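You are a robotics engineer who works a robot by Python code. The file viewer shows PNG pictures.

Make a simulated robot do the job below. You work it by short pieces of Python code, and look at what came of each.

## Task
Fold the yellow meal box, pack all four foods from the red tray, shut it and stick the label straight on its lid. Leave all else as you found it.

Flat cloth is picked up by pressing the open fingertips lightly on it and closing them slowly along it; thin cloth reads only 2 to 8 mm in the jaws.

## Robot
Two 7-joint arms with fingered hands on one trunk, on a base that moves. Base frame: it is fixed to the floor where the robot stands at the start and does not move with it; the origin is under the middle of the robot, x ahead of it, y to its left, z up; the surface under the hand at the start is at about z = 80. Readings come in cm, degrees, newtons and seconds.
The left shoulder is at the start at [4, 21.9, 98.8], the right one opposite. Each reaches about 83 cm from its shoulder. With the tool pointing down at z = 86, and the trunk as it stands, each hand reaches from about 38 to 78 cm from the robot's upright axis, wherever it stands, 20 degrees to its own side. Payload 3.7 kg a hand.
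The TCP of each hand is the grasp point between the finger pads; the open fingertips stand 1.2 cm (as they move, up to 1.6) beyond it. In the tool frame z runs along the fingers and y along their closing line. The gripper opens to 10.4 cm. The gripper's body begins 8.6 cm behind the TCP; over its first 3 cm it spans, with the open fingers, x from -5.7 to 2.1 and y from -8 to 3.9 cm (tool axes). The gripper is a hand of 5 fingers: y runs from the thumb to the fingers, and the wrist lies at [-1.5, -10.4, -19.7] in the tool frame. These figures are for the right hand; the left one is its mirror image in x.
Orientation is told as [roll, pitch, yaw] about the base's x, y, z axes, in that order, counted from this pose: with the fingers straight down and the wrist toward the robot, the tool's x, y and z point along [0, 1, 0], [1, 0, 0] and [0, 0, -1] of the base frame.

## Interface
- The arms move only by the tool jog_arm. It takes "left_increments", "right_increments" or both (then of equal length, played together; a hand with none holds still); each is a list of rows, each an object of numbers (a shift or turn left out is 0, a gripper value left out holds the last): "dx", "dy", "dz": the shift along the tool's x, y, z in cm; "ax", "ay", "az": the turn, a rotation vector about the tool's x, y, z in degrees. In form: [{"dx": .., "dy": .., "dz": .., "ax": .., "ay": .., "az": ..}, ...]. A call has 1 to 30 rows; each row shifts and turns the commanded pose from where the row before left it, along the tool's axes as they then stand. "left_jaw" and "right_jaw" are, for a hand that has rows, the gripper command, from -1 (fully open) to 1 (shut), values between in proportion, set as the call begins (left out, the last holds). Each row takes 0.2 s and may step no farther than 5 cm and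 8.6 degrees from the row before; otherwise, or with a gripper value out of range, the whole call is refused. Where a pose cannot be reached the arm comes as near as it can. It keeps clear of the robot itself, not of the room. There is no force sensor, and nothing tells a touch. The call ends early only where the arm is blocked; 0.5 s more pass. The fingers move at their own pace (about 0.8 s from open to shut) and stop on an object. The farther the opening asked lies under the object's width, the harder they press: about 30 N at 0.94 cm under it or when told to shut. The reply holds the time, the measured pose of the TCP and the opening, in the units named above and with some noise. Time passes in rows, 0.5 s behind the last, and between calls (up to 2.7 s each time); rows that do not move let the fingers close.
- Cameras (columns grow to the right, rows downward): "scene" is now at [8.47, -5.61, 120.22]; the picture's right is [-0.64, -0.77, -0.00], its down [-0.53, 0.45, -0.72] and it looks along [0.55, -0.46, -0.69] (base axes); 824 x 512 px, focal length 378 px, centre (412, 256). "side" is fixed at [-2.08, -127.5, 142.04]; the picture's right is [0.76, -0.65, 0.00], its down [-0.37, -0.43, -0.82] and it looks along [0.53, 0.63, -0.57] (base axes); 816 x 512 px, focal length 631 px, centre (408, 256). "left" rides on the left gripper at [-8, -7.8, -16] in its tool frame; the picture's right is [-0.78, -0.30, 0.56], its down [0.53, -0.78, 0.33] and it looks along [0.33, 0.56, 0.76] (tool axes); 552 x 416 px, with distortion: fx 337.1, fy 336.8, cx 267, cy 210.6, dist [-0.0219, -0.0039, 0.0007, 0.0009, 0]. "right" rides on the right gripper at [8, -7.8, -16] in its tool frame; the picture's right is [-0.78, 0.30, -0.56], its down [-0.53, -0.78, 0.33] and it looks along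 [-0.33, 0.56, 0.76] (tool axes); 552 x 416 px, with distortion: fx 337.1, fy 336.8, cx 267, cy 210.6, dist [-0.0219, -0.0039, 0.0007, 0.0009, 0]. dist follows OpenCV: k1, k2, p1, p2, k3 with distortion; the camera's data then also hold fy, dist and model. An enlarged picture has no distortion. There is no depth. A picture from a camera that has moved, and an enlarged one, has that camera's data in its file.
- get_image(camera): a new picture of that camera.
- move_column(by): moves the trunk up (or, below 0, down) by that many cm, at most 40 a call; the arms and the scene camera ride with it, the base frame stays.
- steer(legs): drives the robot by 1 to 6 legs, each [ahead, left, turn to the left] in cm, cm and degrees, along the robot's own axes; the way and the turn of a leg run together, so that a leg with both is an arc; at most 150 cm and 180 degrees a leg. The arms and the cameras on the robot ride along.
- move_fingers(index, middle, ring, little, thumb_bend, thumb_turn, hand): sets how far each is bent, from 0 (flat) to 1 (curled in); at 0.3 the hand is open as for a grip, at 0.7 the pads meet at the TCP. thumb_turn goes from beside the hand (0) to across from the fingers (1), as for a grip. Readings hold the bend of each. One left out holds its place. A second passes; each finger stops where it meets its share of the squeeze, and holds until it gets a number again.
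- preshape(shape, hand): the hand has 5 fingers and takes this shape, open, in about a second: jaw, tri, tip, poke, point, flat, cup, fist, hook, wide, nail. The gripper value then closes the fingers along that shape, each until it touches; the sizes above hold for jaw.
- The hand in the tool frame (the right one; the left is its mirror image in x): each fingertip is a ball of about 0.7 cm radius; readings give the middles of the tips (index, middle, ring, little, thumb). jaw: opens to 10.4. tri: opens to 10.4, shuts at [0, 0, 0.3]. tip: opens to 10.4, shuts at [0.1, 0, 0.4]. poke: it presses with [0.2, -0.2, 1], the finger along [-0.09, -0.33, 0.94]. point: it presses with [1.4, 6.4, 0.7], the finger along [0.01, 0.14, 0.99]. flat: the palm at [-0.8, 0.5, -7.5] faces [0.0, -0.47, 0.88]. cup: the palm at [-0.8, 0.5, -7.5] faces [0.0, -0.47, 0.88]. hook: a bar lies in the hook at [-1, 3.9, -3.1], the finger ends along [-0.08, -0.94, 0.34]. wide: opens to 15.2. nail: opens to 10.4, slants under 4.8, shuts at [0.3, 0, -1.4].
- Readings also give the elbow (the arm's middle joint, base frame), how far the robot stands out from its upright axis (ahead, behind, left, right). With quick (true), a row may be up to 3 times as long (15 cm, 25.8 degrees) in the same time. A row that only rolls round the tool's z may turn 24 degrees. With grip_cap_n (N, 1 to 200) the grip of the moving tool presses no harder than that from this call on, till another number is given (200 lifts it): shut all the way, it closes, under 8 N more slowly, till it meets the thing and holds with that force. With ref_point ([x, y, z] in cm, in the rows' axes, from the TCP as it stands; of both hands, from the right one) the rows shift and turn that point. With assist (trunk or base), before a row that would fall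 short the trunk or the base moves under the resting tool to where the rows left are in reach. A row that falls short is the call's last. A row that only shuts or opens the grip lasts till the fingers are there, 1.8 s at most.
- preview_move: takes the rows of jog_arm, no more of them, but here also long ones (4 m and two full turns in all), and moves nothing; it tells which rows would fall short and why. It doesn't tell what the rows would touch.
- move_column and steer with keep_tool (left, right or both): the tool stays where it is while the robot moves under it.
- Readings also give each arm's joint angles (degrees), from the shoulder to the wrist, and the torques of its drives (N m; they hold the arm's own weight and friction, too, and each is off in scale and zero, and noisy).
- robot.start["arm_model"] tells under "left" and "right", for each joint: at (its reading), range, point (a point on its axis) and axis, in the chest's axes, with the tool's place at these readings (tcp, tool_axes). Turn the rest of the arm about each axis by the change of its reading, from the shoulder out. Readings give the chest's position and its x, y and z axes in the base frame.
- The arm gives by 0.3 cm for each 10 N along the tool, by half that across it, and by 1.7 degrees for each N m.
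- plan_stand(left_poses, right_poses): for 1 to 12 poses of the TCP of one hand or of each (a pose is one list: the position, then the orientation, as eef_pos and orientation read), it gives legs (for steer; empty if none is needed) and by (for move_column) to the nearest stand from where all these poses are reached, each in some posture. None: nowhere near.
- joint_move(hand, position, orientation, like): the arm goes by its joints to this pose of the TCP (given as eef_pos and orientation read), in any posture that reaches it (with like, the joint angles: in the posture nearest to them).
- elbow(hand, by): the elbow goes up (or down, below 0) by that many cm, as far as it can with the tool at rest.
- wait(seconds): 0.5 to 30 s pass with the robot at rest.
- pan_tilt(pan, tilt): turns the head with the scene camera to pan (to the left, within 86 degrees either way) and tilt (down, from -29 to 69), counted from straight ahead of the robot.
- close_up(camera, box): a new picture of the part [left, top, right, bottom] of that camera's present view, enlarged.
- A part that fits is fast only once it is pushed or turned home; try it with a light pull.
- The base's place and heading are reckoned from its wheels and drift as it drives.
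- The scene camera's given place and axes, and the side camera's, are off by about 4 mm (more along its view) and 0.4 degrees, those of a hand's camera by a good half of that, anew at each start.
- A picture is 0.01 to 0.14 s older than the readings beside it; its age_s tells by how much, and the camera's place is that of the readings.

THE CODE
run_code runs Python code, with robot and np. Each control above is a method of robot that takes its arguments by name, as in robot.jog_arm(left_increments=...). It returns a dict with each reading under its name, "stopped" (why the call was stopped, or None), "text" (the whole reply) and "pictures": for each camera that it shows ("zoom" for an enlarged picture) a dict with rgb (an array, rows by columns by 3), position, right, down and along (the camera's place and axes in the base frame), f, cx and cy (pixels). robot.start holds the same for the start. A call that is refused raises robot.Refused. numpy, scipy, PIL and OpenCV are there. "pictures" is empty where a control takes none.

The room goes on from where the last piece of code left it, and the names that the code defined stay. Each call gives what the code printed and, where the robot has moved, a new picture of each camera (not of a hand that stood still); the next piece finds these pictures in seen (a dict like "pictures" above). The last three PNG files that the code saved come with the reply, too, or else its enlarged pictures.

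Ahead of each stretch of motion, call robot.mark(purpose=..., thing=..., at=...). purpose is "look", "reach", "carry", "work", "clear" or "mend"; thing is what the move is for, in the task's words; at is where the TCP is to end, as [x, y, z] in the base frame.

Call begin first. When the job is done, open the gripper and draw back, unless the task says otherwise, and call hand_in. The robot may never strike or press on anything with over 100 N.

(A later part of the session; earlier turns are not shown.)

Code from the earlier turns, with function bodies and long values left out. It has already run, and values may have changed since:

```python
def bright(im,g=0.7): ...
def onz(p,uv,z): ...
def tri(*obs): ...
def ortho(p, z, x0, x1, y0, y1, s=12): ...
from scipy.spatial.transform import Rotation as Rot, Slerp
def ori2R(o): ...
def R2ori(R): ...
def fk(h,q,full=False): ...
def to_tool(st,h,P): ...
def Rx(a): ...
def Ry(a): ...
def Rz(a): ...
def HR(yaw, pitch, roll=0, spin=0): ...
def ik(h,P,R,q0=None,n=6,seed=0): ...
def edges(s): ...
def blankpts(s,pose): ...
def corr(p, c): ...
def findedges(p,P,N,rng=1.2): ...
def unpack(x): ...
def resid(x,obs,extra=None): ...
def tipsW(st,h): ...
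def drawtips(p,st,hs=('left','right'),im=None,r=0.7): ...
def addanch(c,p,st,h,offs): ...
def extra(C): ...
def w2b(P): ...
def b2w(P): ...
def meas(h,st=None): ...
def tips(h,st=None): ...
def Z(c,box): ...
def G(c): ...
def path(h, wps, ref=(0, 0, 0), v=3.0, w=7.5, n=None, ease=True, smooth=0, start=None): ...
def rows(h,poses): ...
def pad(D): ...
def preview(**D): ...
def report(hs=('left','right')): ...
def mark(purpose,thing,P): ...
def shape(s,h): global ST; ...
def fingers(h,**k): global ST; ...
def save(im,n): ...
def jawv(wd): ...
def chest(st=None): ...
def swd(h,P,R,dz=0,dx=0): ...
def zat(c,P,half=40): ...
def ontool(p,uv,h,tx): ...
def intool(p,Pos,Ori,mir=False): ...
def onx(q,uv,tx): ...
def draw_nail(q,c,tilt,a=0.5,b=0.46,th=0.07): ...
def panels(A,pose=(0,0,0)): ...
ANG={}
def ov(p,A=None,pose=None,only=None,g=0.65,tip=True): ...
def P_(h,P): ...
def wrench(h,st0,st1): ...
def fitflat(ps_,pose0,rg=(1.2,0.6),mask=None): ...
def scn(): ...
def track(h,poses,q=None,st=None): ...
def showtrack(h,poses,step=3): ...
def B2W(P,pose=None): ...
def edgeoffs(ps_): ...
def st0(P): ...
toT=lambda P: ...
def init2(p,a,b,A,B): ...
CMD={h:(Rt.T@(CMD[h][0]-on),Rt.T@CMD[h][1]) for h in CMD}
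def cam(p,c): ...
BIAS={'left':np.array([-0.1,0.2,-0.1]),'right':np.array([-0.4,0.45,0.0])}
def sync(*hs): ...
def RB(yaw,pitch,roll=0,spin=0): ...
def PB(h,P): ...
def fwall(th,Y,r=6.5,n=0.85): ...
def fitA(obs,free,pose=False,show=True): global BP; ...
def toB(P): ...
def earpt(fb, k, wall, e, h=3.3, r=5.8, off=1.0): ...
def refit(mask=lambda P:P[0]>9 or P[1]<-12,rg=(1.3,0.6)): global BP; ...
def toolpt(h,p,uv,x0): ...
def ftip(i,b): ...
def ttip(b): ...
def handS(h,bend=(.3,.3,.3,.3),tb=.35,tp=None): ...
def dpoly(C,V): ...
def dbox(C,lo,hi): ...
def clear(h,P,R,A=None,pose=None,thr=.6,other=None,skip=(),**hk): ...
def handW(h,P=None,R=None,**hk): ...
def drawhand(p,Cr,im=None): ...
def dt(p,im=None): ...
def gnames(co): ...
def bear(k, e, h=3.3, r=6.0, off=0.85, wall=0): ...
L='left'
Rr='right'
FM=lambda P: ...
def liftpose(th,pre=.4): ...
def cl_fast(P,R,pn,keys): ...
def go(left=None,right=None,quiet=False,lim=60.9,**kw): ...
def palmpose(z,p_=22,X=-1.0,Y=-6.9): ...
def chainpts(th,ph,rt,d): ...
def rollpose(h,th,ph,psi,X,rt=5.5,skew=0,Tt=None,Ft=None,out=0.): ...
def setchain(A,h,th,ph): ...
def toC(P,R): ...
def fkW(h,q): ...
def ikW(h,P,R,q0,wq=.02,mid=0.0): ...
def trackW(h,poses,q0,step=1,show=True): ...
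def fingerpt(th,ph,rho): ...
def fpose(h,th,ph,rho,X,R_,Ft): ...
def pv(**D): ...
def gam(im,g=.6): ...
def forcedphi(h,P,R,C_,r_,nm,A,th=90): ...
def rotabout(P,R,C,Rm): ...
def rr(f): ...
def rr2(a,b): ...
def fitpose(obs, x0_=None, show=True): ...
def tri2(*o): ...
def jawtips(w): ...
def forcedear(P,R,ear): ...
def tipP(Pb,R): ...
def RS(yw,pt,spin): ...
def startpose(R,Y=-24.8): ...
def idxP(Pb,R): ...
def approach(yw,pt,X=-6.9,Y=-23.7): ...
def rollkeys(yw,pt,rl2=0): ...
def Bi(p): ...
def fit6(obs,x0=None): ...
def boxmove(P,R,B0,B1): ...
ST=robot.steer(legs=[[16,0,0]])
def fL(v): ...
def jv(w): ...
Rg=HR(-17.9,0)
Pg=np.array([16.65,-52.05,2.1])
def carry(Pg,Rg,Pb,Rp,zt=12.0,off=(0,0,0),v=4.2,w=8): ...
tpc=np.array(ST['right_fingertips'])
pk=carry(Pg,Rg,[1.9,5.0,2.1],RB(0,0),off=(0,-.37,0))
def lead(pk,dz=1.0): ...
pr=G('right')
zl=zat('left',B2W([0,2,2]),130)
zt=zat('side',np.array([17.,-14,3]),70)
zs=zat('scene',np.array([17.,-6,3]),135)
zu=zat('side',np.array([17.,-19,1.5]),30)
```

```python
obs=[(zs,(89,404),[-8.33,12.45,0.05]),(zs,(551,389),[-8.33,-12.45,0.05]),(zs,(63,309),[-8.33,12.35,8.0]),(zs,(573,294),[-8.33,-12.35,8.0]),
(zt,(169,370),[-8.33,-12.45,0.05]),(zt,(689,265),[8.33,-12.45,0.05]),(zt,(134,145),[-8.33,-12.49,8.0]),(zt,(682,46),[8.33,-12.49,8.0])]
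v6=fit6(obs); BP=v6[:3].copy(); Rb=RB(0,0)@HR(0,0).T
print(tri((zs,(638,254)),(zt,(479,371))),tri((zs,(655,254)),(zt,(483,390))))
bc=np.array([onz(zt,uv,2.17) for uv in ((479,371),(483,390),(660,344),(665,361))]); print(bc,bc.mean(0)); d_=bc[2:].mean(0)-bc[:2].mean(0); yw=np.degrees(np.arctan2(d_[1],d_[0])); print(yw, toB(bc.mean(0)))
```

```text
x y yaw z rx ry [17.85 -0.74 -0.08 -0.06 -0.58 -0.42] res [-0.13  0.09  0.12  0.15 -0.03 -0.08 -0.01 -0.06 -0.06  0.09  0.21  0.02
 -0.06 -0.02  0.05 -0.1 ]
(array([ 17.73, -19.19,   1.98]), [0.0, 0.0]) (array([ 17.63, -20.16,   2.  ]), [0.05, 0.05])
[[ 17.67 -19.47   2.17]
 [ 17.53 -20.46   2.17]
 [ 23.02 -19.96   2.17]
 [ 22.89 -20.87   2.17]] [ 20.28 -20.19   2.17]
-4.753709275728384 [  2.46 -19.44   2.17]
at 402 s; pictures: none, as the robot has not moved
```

```python
bc=np.array([onz(zt,uv,2.0) for uv in ((479,371),(483,390),(660,344),(665,361))]); print(bc.mean(0))
Pg=np.array([bc.mean(0)[0]+.15,bc.mean(0)[1],1.25]); Rg=HR(-4.8,0)
BIAS[Rr]=np.array([-0.1,-0.1,0.15])
P,R=CMD[Rr]
wp=[(P+np.array([-1.2,0,4]),R),(P+np.array([-1.5,-4,8.8]),R),(np.array([18.8,-14,11]),Rg),(P_(Rr,Pg+np.array([-.3,0,8.0])),Rg),(P_(Rr,Pg+np.array([0,0,5.0])),Rg)]
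pk=path(Rr,wp,v=4,smooth=1)
tpo=np.array([[.85,4.9,.4],[-.87,4.9,.4],[-2.5,-.8,-5.5],[-3.6,-.8,-6.1],[0,-4.9,.3]])
for i,(P_i,R_i) in enumerate(pk):
    c=clear(Rr,P_i,R_i,tp=tpo,thr=.7,skip=('table','base'))
    if c: print(i,c)
mark('mend','green leaf parcel',Pg)
go(right=pk,right_jaw=jv(7.0),quiet=True)
print(meas(Rr)[0]-Pg)
pk=path(Rr,[(P_(Rr,Pg),Rg)],v=2.2)
go(right=pk,right_jaw=jv(7.8))
pr=G('right'); save(dt(pr,im=bright(pr['rgb'],.6)),'a.png')
zt=zat('side',Pg,45); save(bright(zt['rgb'],.6),'b.png')
```

```text
[ 20.34 -19.94   2.  ]
[ 0.14 -0.21  4.94]
right tcp [ 20.45 -20.05   1.17] err [-0.14 -0.21  0.07] [ 0.3 -0.3 -0.2] w 7.61 q [82.4, 41.8, -91.4, 93.5, 50.4, -64.6, 64.9] elb [-11. -42.  25.]
    tips [[25.1, -19.57, 0.7], [24.97, -21.35, 0.85], [19.49, -22.47, 6.69], [19.22, -23.6, 7.37], [15.79, -19.59, 0.88]] tq [21.67, -0.57, 5.5, 0.74, -0.79, 0.33, -0.02]
at 406 s; pictures: scene, right, side, a.png, b.png
```

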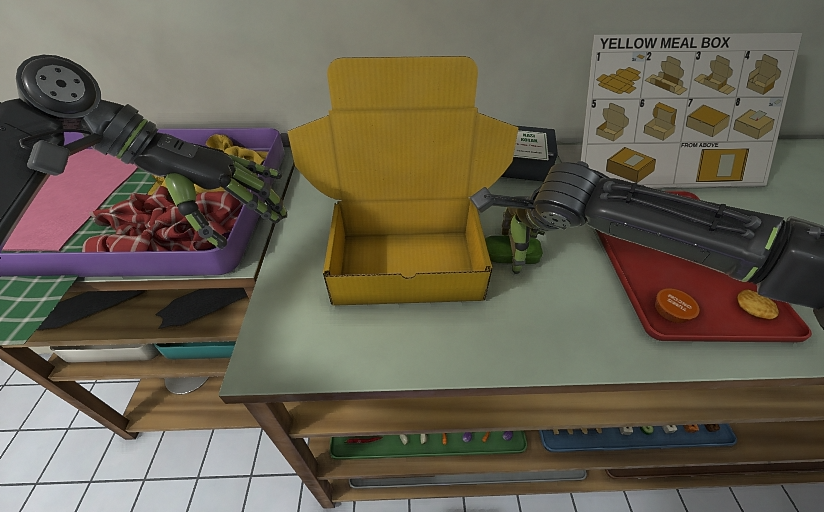

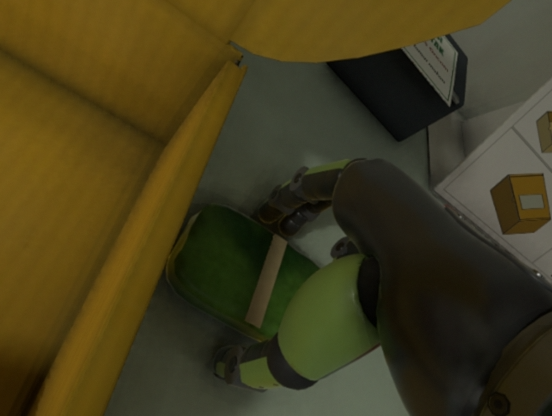

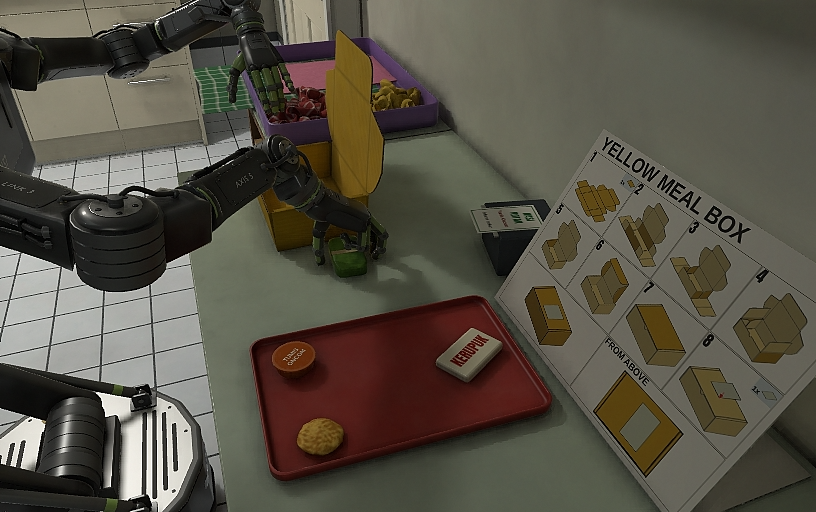

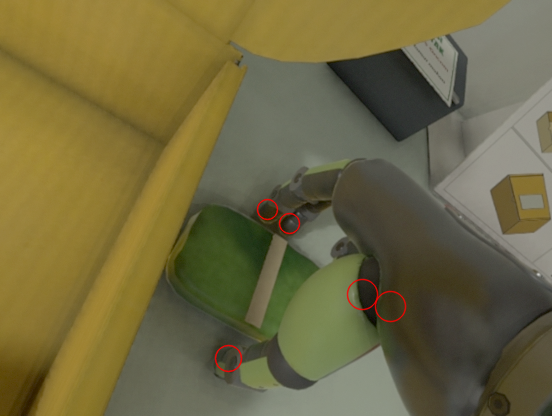

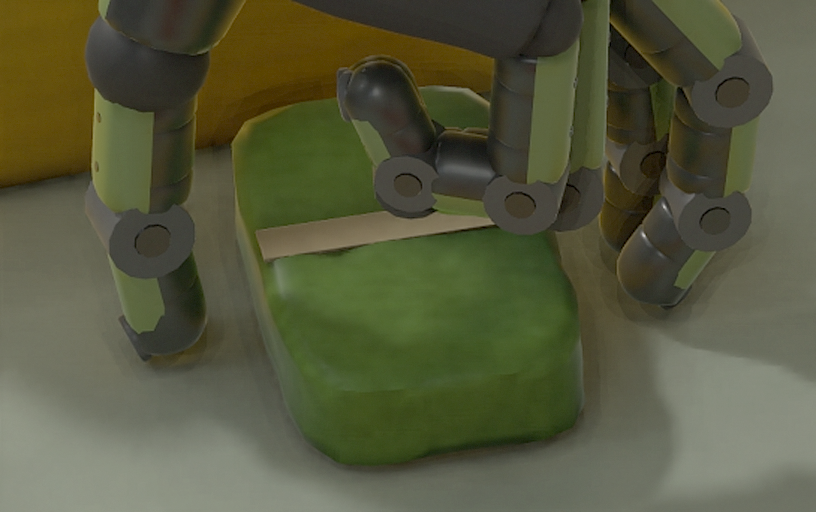

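```python
go(right=[CMD[Rr]],right_jaw=1,grip_cap_n=14)
print(ST['right_bend'],ST['right_fingertips'])
zt=zat('side',Pg,45); save(bright(zt['rgb'],.6),'a.png'); pr0=G('right')
P,R=CMD[Rr]
mark('carry','green leaf parcel',B2W([1.9,5,1.6]))
go(right=path(Rr,[(P+np.array([0,-.3,3.5]),R)],n=3))
print(ST['right_bend'],ST['right_fingertips'])
zt=zat('side',Pg+np.array([0,0,3.5]),45); save(bright(zt['rgb'],.6),'b.png'); pr=G('right')
save(np.hstack([bright(pr0['rgb'],.6),bright(pr['rgb'],.6)]),'c.png')
```

```text
right tcp [ 20.41 -20.06   1.18] err [-0.18 -0.22  0.08] [ 0.2 -0.2 -0.2] w 4.68 q [82.4, 41.7, -91.3, 93.4, 50.7, -64.7, 64.8] elb [-11. -42.  25.]
    tips [[23.52, -19.52, 0.79], [23.27, -21.28, 0.84], [19.4, -22.53, 7.16], [19.28, -23.68, 7.71], [17.26, -19.82, 0.89]] tq [21.32, -0.71, 5.21, 0.53, -0.89, 0.4, 0.0]
[0.53, 0.53, 0.98, 1.0, 0.53, 1.0] [[0.81, 3.05, 0.4], [-0.96, 2.96, 0.35], [-2.52, -0.77, -5.99], [-3.68, -0.79, -6.55], [-0.03, -3.16, 0.28]]
right tcp [ 20.45 -20.09   4.58] err [-0.14  0.05 -0.02] [ 0.2 -0.2 -0.1] w 4.57 q [85.4, 42.2, -89.2, 94.4, 53.9, -68.0, 62.6] elb [-10. -42.  26.]
    tips [[23.4, -19.59, 4.23], [23.32, -21.3, 4.24], [19.74, -22.55, 11.08], [19.48, -23.74, 11.55], [17.3, -19.85, 4.29]] tq [23.96, 0.18, 6.19, 1.06, -0.95, 0.38, 0.06]
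[0.53, 0.53, 1.0, 1.0, 0.53, 1.0] [[0.75, 2.9, 0.36], [-0.96, 2.96, 0.35], [-2.49, -0.47, -6.51], [-3.7, -0.63, -6.99], [-0.03, -3.16, 0.28]]
at 409 s; pictures: scene, right, side, a.png, b.png, c.png
```

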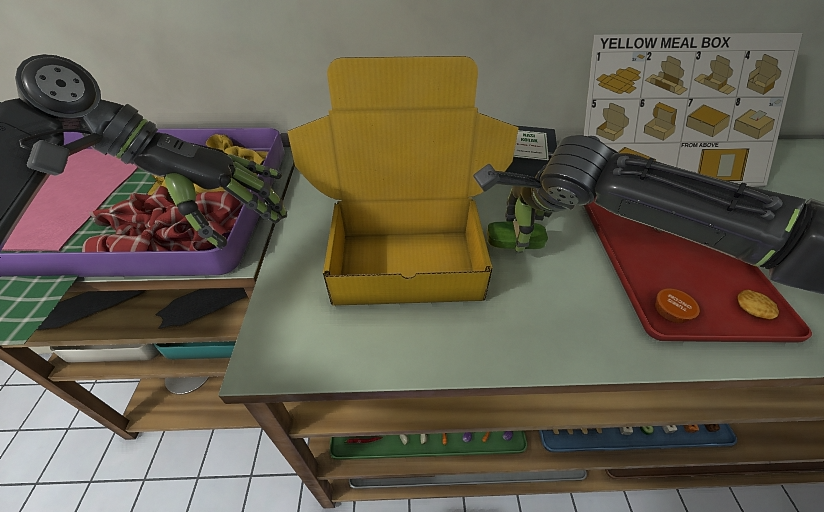

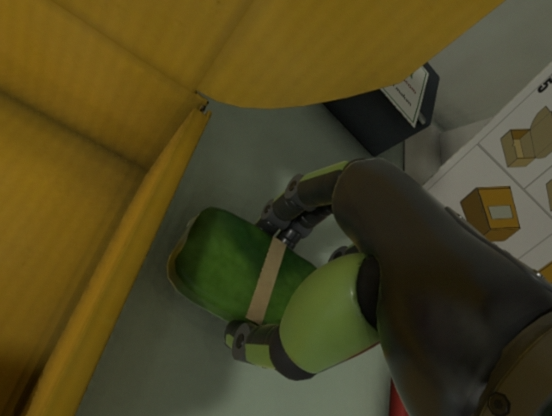

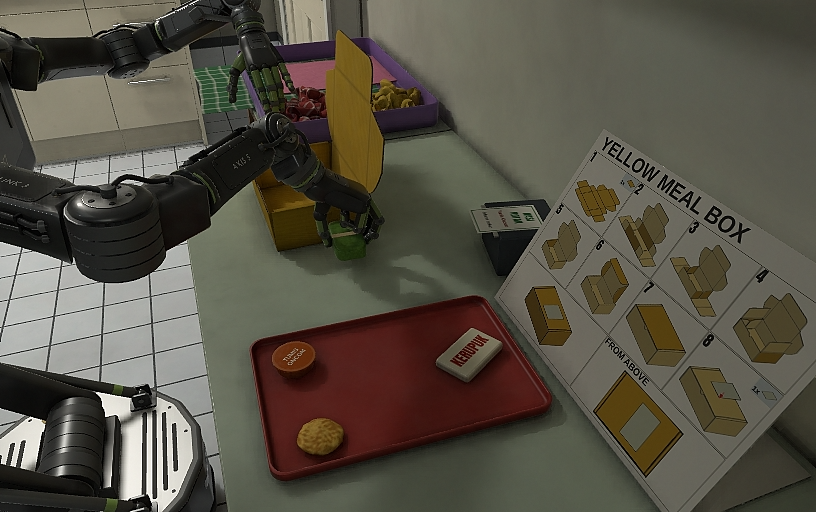

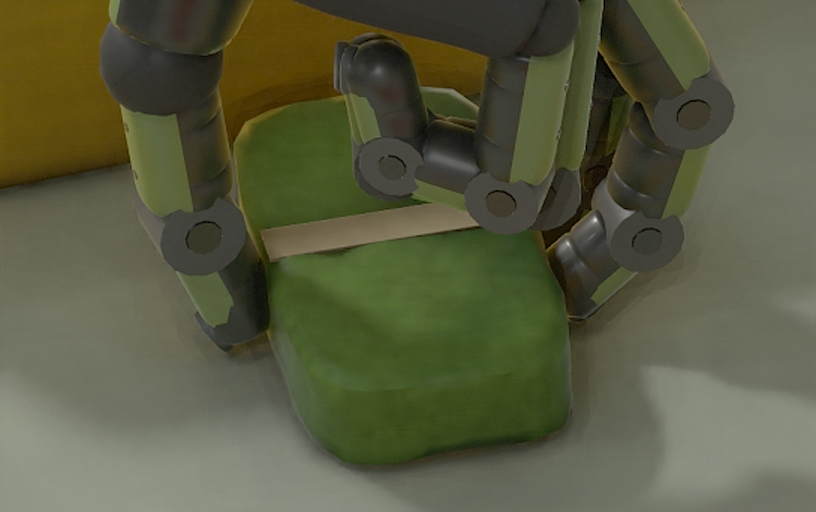

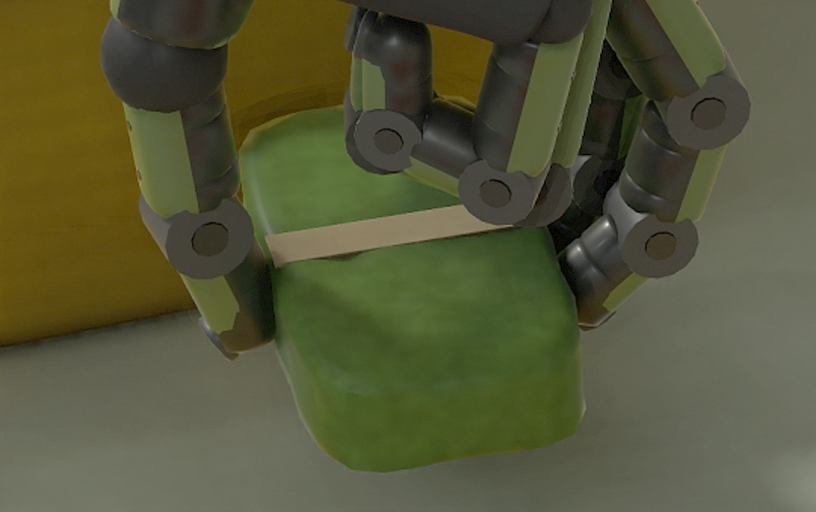

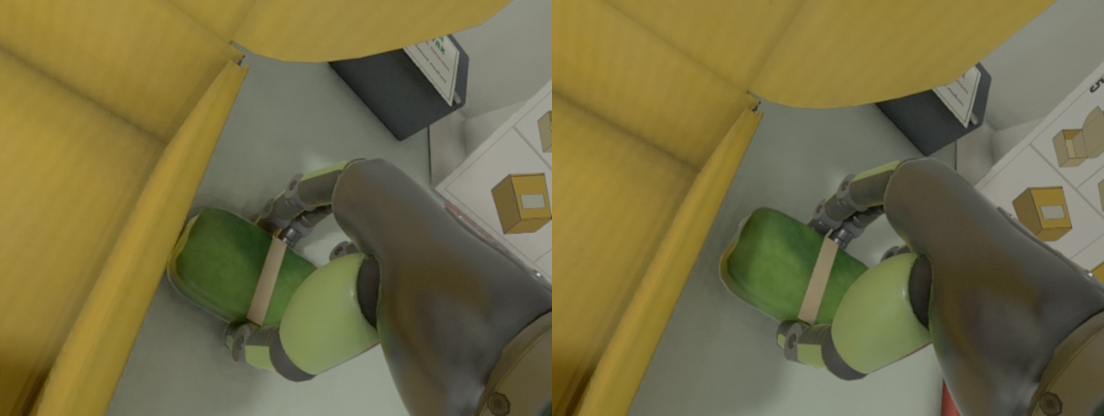

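```python
P,R=CMD[Rr]; Rp=RB(-1,0)
BIAS[Rr]=np.array([-0.07,-0.1,0.1])
wp=[(P+np.array([-1.5,-.2,5.0]),R),(B2W([0,-14,11.3]),Rp),(B2W([0.3,2,11.0]),Rp),(B2W([0.8,4.9,8.5]),Rp),(PB(Rr,[2.0,5.0,4.5]),Rp),(PB(Rr,[2.0,5.0,1.5]),Rp)]
pk=path(Rr,wp,v=3.2,smooth=1)
tpc=np.array(ST['right_fingertips'])
for i,(P_i,R_i) in enumerate(pk):
    c=clear(Rr,P_i,R_i,tp=tpc,thr=1.0,skip=('table','base'))
    if c: print(i,c)
print([toB(p_[0]).round(1).tolist() for p_ in pk])
go(right=pk)
print(toB(meas(Rr)[0]))
pr=G('right'); save(bright(pr['rgb'],.6),'a.png')
zs=zat('scene',B2W([0,2,3]),110); save(bright(zs['rgb'],.7),'b.png')
```

```text
[[2.2, -19.5, 6.5], [1.4, -18.9, 8.7], [0.7, -16.9, 10.3], [0.2, -14.0, 11.1], [0.1, -10.8, 11.2], [0.1, -7.6, 11.2], [0.2, -4.4, 11.1], [0.2, -1.2, 11.1], [0.4, 1.8, 10.5], [0.8, 3.9, 8.8], [1.5, 4.9, 6.0], [1.9, 5.1, 3.4], [2.1, 5.1, 1.4]]
right tcp [19.81  4.29  1.43] err [-0.12 -0.06  0.03] [ 0.2 -0.1  0.1] w 4.56 q [83.7, 5.9, -93.2, 76.1, 48.6, -73.7, 77.3] elb [ -3. -24.  24.]
    tips [[22.72, 4.99, 1.08], [22.75, 3.28, 1.08], [19.28, 1.79, 7.93], [19.1, 0.58, 8.41], [16.65, 4.32, 1.14]] tq [23.92, -0.74, 4.95, 1.05, -0.89, 0.22, -0.06]
[1.95 5.04 1.43]
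at 412 s; pictures: scene, right, side, a.png, b.png
```

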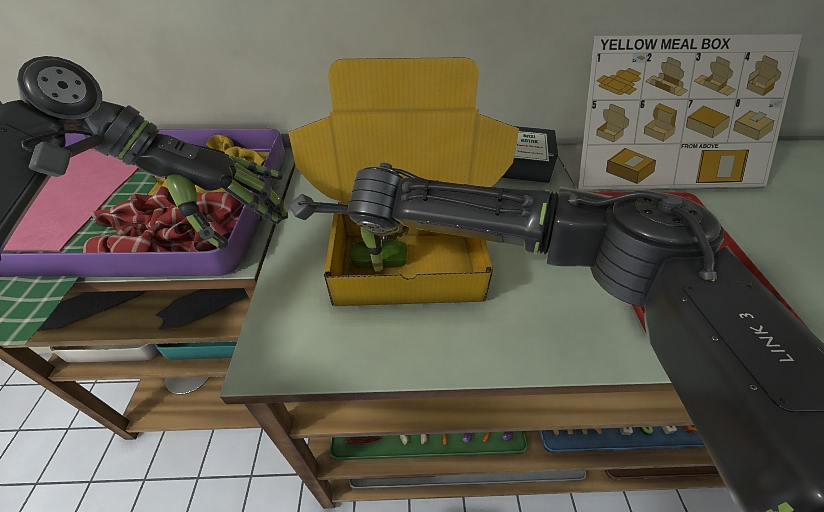

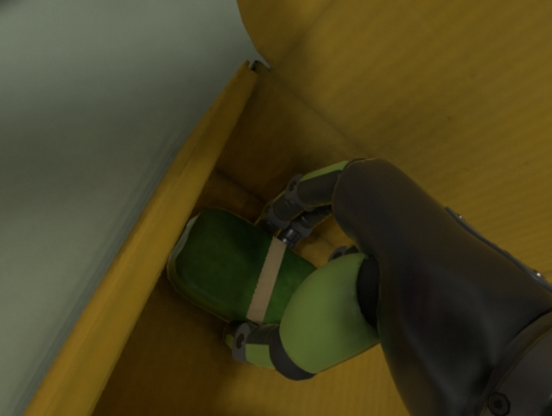

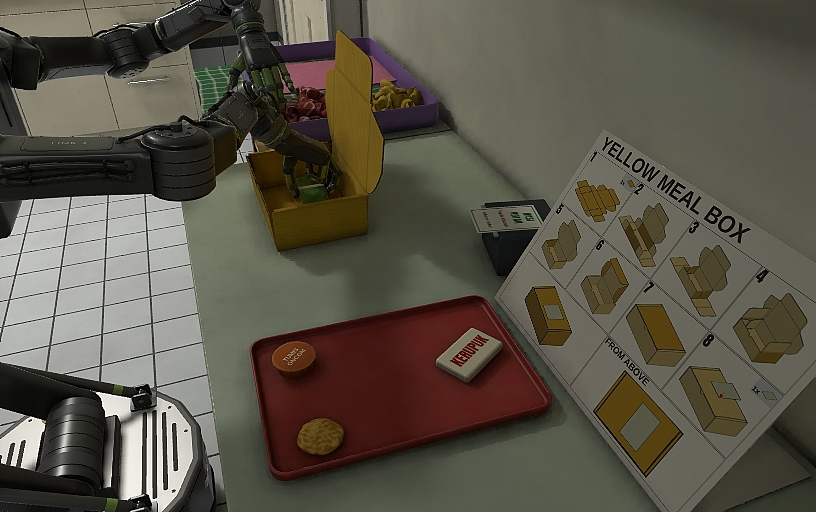

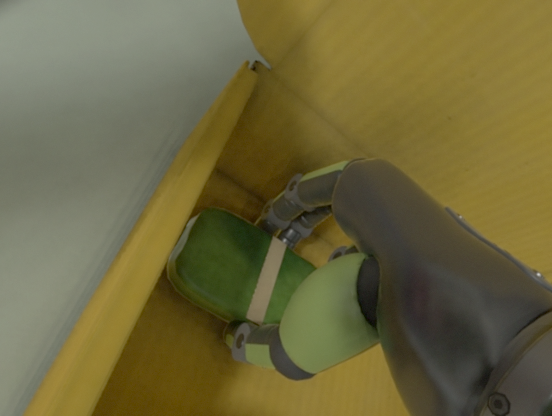

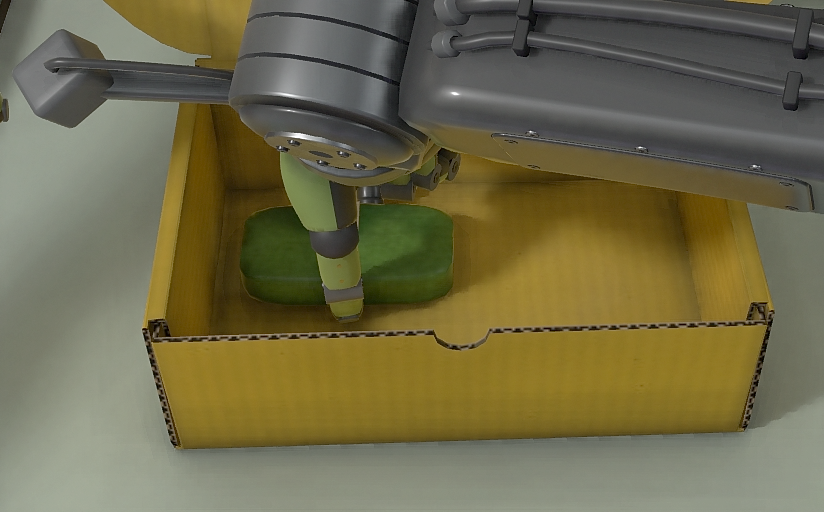

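```python
P,R=CMD[Rr]
Rg=HR(-58,0,4); ax=np.array([np.cos(np.radians(30.15)),np.sin(np.radians(30.15)),0])
Pg=np.array([29.55,-49.45,1.72])-0.9*ax
print(swd(Rr,Pg,Rg),swd(Rr,Pg+np.array([0,0,4]),Rg))
Rm=Slerp([0,1],Rot.from_matrix([R,Rg]))
wp=[(P+np.array([0,0,3]),R),(P+np.array([-1.5,-2,9]),R),(np.array([18,-12,11.3]),Rm(.2).as_matrix()),(np.array([20,-27,10.5]),Rm(.55).as_matrix()),(Pg+np.array([-1.5,2.5,6.5]),Rg),(P_(Rr,Pg+np.array([0,0,3.6])),Rg)]
pk=path(Rr,wp,v=4.3,smooth=1)
tpo=np.array([[.85,3.9,.4],[-.87,3.9,.4],[-2.5,-.8,-5.5],[-3.6,-.8,-6.1],[0,-3.9,.3]])
for i,(P_i,R_i) in enumerate(pk):
    c=clear(Rr,P_i,R_i,tp=tpo,thr=.8,skip=('table','base','tray'))
    if c: print(i,c)
print(len(pk),pv(right=pk+[(Pg,Rg)])); showtrack(Rr,pk,4)
```

```text
59.75190086234852 59.44198658608194
17 18 every row is in reach
0 [ 86.   7. -92.  78.  51. -76.  76.] elb [ -3. -24.  25.] wr [ 9.  3. 24.] e 0.0 swd 50.1
4 [ 92.  24. -88.  94.  56. -84.  78.] elb [ -5. -33.  29.] wr [ 8. -7. 31.] e 0.0 swd 44.6
8 [ 91.  43. -87.  97.  55. -84.  80.] elb [-10. -42.  29.] wr [  9. -20.  30.] e 0.0 swd 43.6
12 [ 90.  47. -88.  76.  54. -79.  77.] elb [-12. -44.  28.] wr [ 15. -32.  29.] e 0.0 swd 50.5
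16 [ 86.  36. -86.  34.  57. -65.  64.] elb [ -8. -39.  26.] wr [ 21. -42.  25.] e 0.0 swd 59.5
16 [ 86.  36. -86.  34.  57. -65.  64.] elb [ -8. -39.  26.] wr [ 21. -42.  25.] e 0.0 swd 59.5
at 412 s; pictures: scene, side
```

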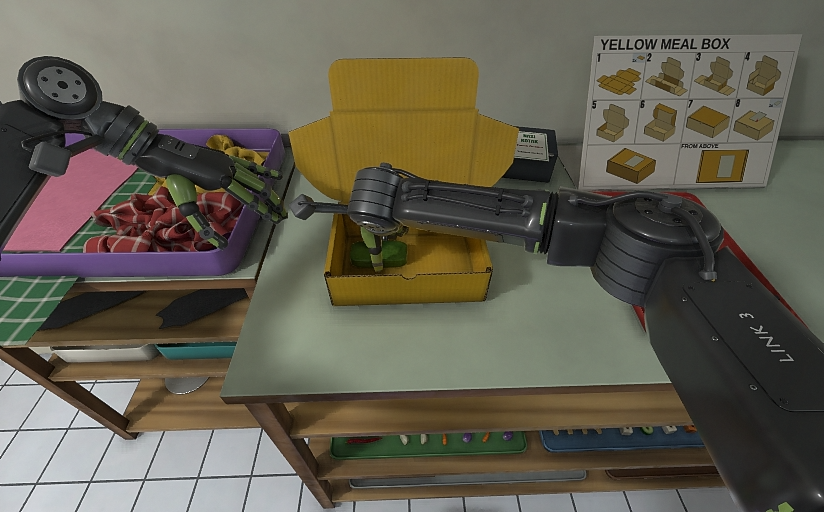

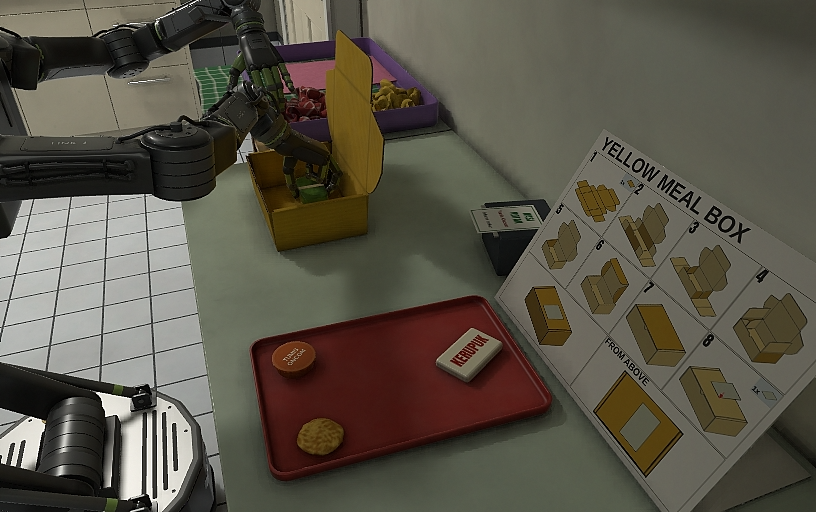

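```python
mark('clear','green leaf parcel',CMD[Rr][0])
go(right=[CMD[Rr]],right_jaw=jv(6.2),quiet=True); print(ST['right_gripper_width'])
mark('reach','kerupuk pack',Pg)
go(right=pk)
e=meas(Rr)[0]-CMD[Rr][0]; BIAS[Rr]=e; print(e)
pk=path(Rr,[(P_(Rr,Pg),Rg)],v=1.6)
go(right=pk,right_jaw=jv(7.2))
pr=G('right'); save(dt(pr,im=bright(pr['rgb'],.6)),'a.png')
zt=zat('side',Pg,50); save(bright(zt['rgb'],.6),'b.png')
```

```text
6.15
right tcp [ 28.74 -49.43   5.34] err [-0.11  0.38  0.12] [ 0.  -0.   0.2] w 6.13 q [85.7, 37.3, -85.7, 38.8, 55.0, -66.8, 65.9] elb [ -9. -40.  26.]
    tips [[31.55, -52.11, 5.02], [29.97, -53.11, 4.87], [26.0, -50.34, 10.62], [24.91, -50.88, 11.26], [26.6, -46.04, 5.02]] tq [26.74, 0.44, 3.0, 0.83, -0.87, 0.36, 0.03]
[-0.11  0.38  0.12]
right tcp [ 28.84 -50.35   1.66] err [-0.04 -0.07  0.06] [-0.2 -0.   0.2] w 6.95 q [82.0, 35.4, -84.8, 33.5, 54.7, -61.9, 64.7] elb [ -9. -39.  24.]
    tips [[31.9, -53.54, 1.32], [30.36, -54.48, 1.35], [26.09, -51.24, 6.94], [25.01, -51.78, 7.59], [26.46, -46.59, 1.38]] tq [25.65, 0.09, 2.74, 0.64, -0.6, 0.5, -0.07]
at 420 s; pictures: scene, right, side, a.png, b.png
```

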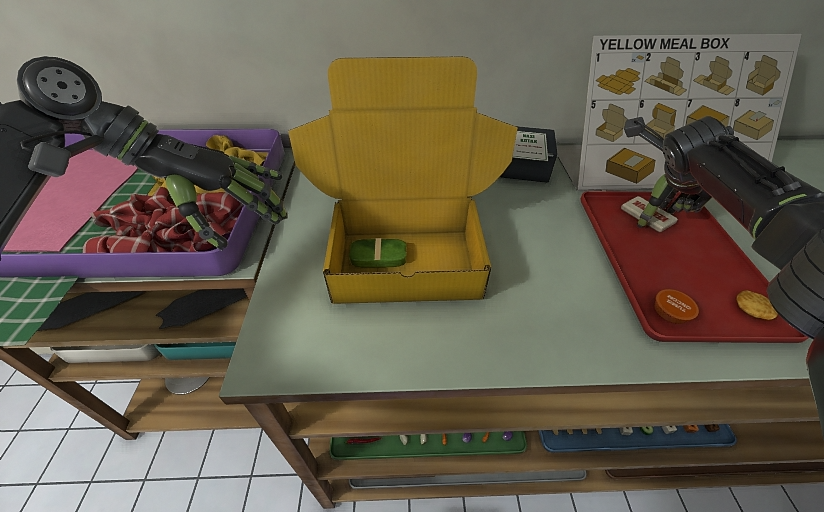

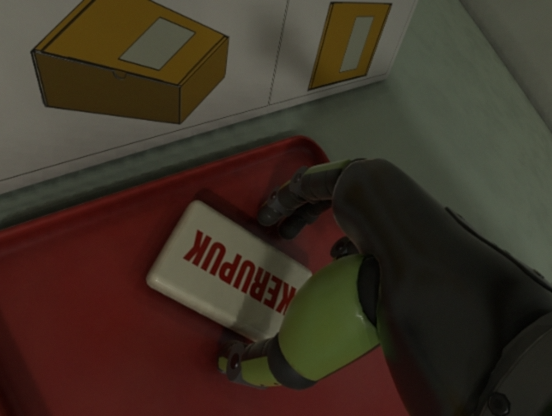

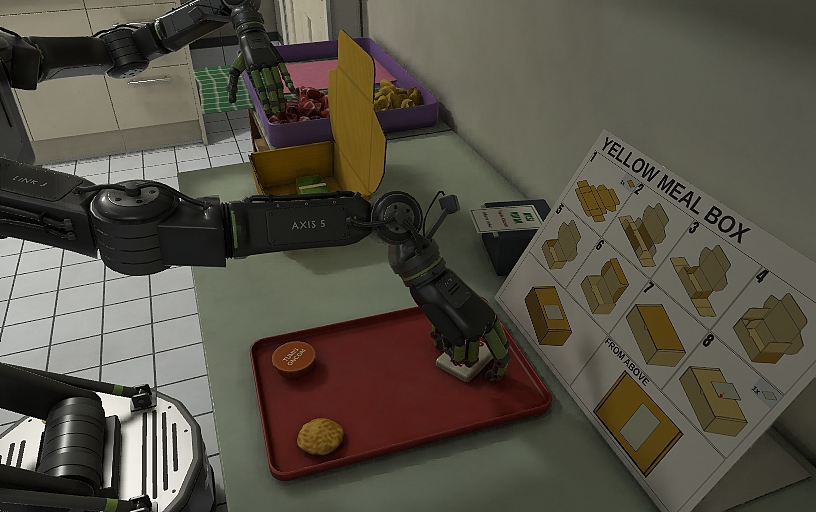

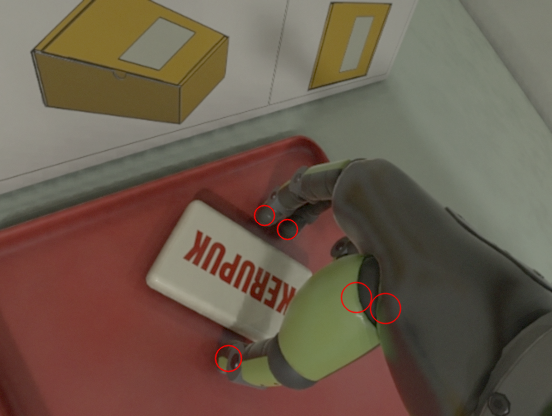

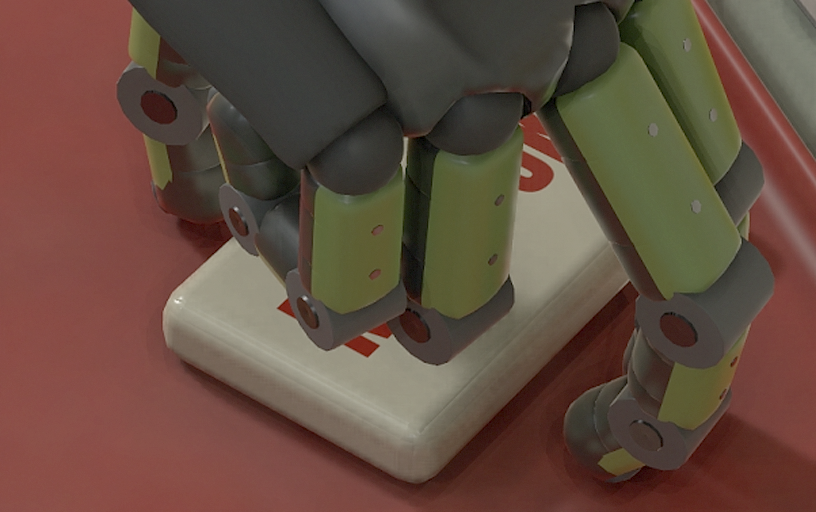

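```python
P,R=CMD[Rr]
go(right=[(P+np.array([0,.25,-.15]),R)],quiet=True)
go(right=[CMD[Rr]],right_jaw=1,grip_cap_n=8)
print(ST['right_bend'],ST['right_fingertips']); pr0=G('right')
P,R=CMD[Rr]
mark('carry','kerupuk pack',B2W([1.9,-5,1.6]))
go(right=path(Rr,[(P+np.array([-1,1,3.0]),R)],n=3))
print(ST['right_bend'],ST['right_fingertips'])
zt=zat('side',Pg+np.array([-1,1,3]),50); save(bright(zt['rgb'],.6),'b.png'); pr=G('right')
save(np.hstack([bright(pr0['rgb'],.6),bright(pr['rgb'],.6)]),'c.png')
zs=zat('scene',B2W([0,0,3]),110); save(ov(zs,tip=False,only=['base','f','sl','sr','b']),'a.png')
```

```text
right tcp [ 28.88 -50.19   1.61] err [ 0.   -0.16  0.16] [-0.4 -0.3  0.3] w 5.46 q [81.9, 35.5, -84.9, 34.0, 54.3, -61.9, 65.4] elb [ -9. -39.  24.]
    tips [[31.42, -52.63, 1.32], [30.0, -53.53, 1.26], [26.11, -51.07, 6.88], [25.03, -51.61, 7.53], [27.0, -47.26, 1.18]] tq [22.83, 0.34, 2.36, 0.84, -0.25, -0.02, -0.09]
[0.49, 0.5, 0.95, 0.96, 0.5, 1.0] [[0.82, 3.41, 0.38], [-0.86, 3.42, 0.32], [-2.43, -0.69, -5.46], [-3.59, -0.81, -6.19], [-0.05, -3.49, 0.4]]
right tcp [ 27.74 -49.01   4.48] err [-0.13  0.02  0.03] [-0.3 -0.2  0.2] w 4.99 q [85.0, 40.4, -87.0, 45.4, 54.6, -67.6, 70.0] elb [-10. -41.  26.]
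    tips [[30.3, -51.2, 4.13], [28.75, -52.13, 4.04], [24.94, -49.91, 10.37], [23.89, -50.46, 10.95], [25.89, -46.2, 4.22]] tq [25.99, 0.63, 3.88, 0.68, -0.78, 0.28, -0.08]
[0.5, 0.51, 0.99, 1.0, 0.51, 1.0] [[0.97, 3.21, 0.44], [-0.84, 3.18, 0.4], [-2.44, -0.7, -6.08], [-3.57, -0.79, -6.74], [-0.09, -3.37, 0.24]]
at 423 s; pictures: scene, right, side, b.png, c.png, a.png
```

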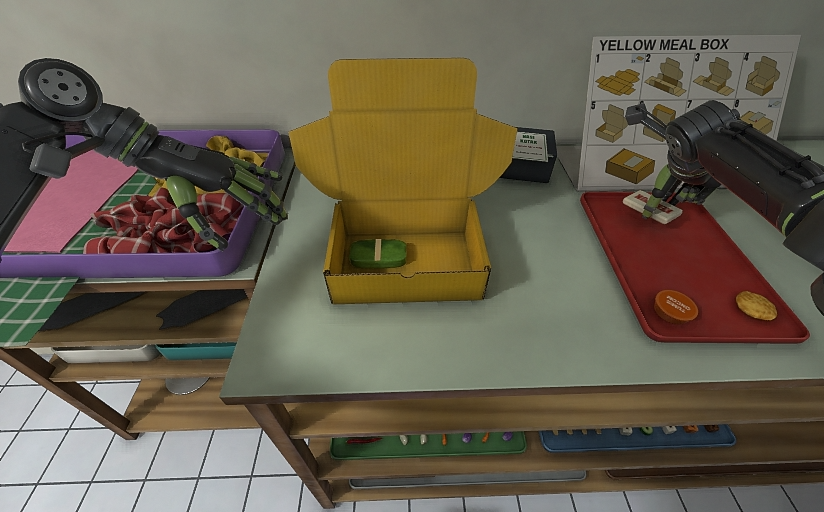

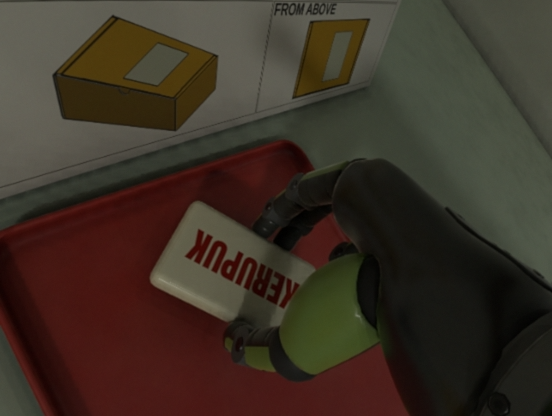

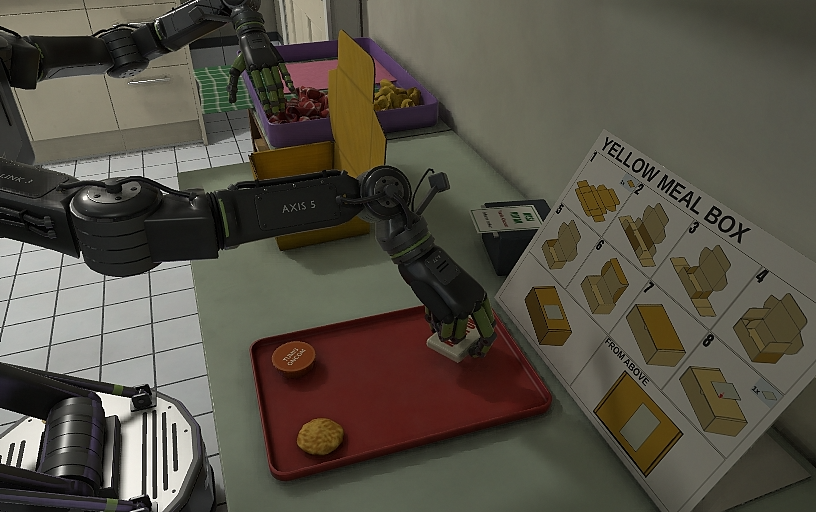

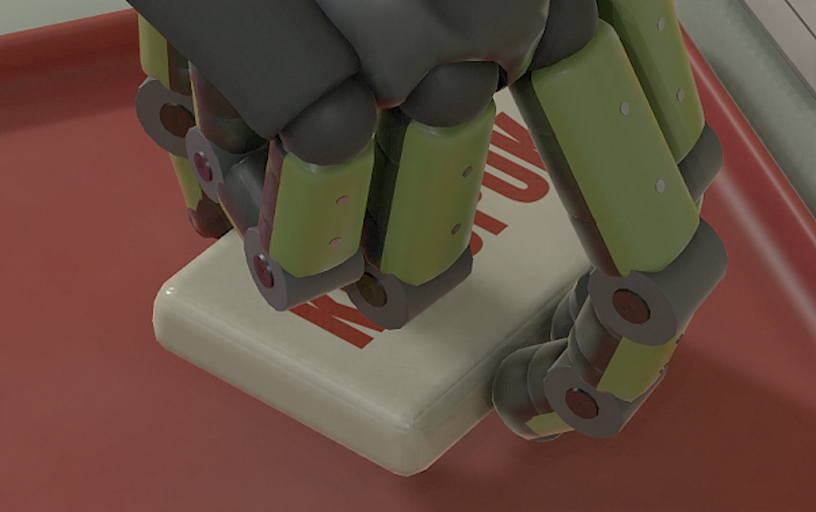

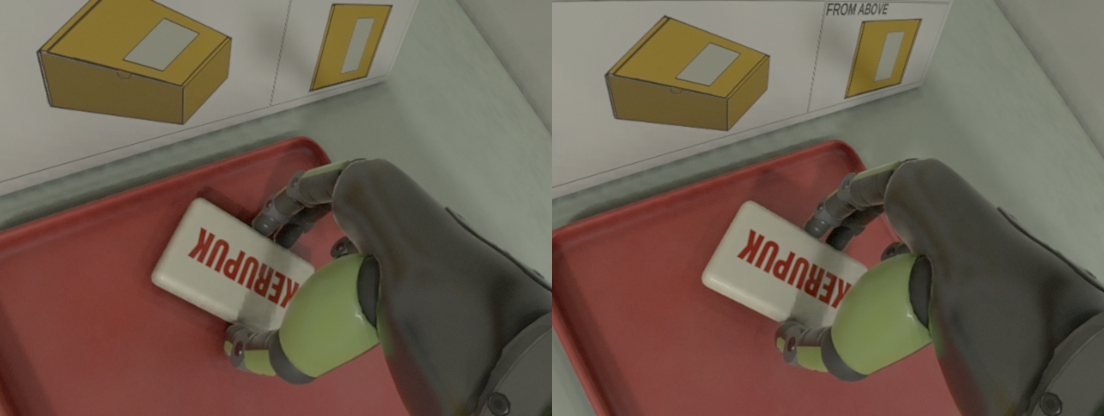

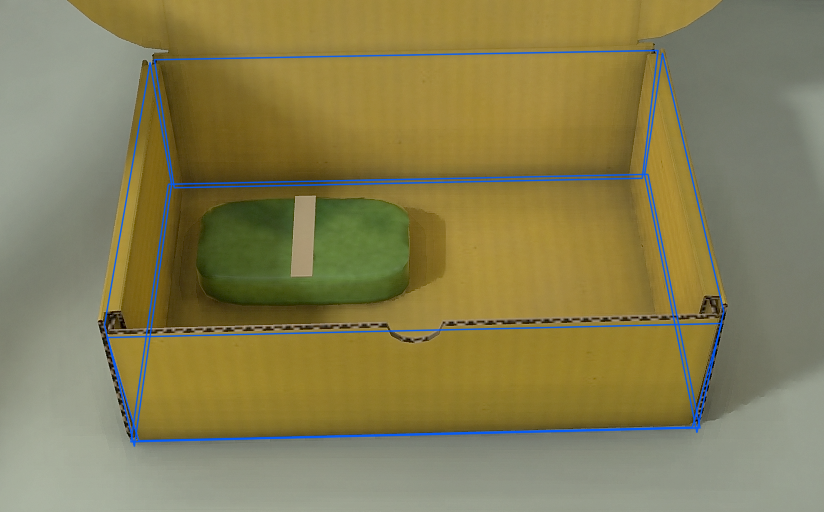

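```python
BP=np.array([17.95,-0.65,-0.1]); ANG['f']=86.5
P,R=CMD[Rr]; Rp=RB(1.5,0,0)
BIAS[Rr]=np.array([-0.1,-0.1,0.1])
Rm=Slerp([0,1],Rot.from_matrix([R,Rp]))
wp=[(P+np.array([-2.5,4,4.0]),Rm(.12).as_matrix()),(np.array([19.5,-30,11]),Rm(.6).as_matrix()),(B2W([0,-17,11.3]),Rm(.95).as_matrix()),(B2W([0.3,-7,10.8]),Rp),(B2W([0.7,-5.3,8.0]),Rp),(PB(Rr,[1.55,-5.5,4.5]),Rp),(PB(Rr,[1.55,-5.5,1.62]),Rp)]
pk=path(Rr,wp,v=3.8,smooth=1)
tpc=np.array(ST['right_fingertips'])
for i,(P_i,R_i) in enumerate(pk):
    c=clear(Rr,P_i,R_i,tp=tpc,thr=.8,skip=('table','base','tray'))
    if c: print(i,c)
print([toB(p_[0]).round(1).tolist() for p_ in pk]); print(pv(right=pk))
```

```text
15 {'or:little1': 0.75}
[[9.1, -46.9, 5.9], [7.8, -44.6, 7.6], [6.4, -41.6, 8.8], [5.1, -38.3, 9.5], [3.8, -34.9, 10.1], [2.5, -31.5, 10.6], [1.6, -28.0, 11.0], [1.0, -24.5, 11.1], [0.5, -20.8, 11.2], [0.2, -17.2, 11.2], [0.1, -13.6, 11.1], [0.2, -10.0, 10.8], [0.5, -7.1, 9.5], [1.0, -5.7, 6.8], [1.5, -5.4, 3.8], [1.6, -5.4, 1.5]]
16 every row is in reach
at 423 s; pictures: scene, side
```

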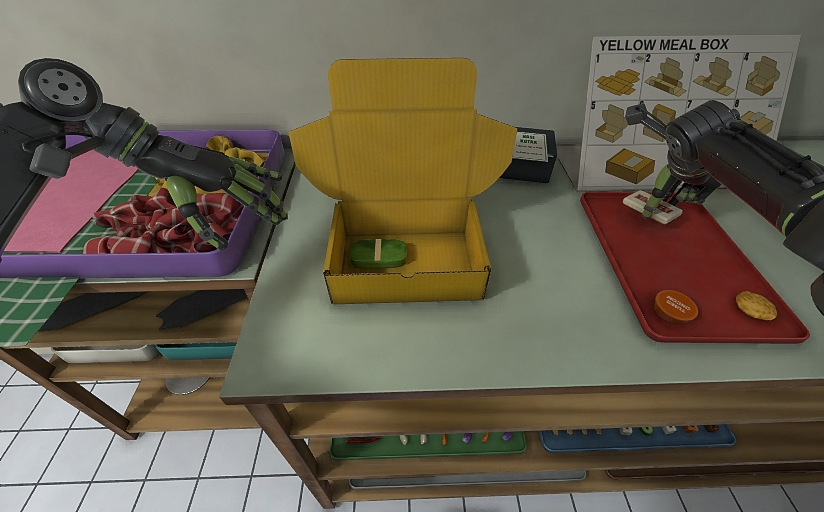

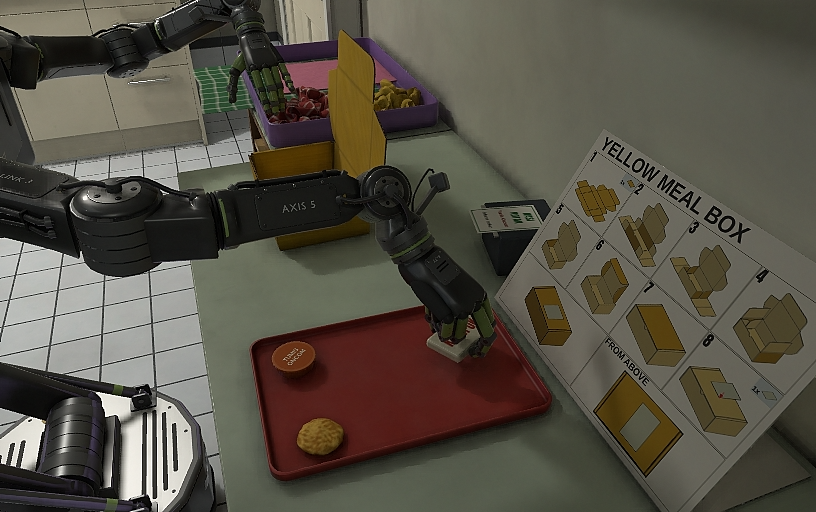

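```python
go(right=pk)
print(toB(meas(Rr)[0]))
pr=G('right'); save(bright(pr['rgb'],.6),'a.png')
zl=zat('left',B2W([0,-3,2]),110); save(bright(zl['rgb'],.6),'b.png')
```

```text
right tcp [19.58 -5.59  1.96] err [-0.01  0.46  0.44] [ 0.1 -0.6 -0.3] w 4.89 q [83.4, 23.3, -92.1, 89.5, 48.5, -70.4, 71.6] elb [ -5. -33.  24.]
    tips [[22.65, -4.53, 1.56], [22.67, -6.36, 1.76], [19.11, -8.15, 8.56], [19.1, -9.33, 9.05], [16.33, -5.71, 1.56]] tq [18.0, -1.74, 3.41, 0.48, -0.42, 0.4, -0.11]
[ 1.64 -4.94  1.96]
at 426 s; pictures: scene, right, side, a.png, b.png
```

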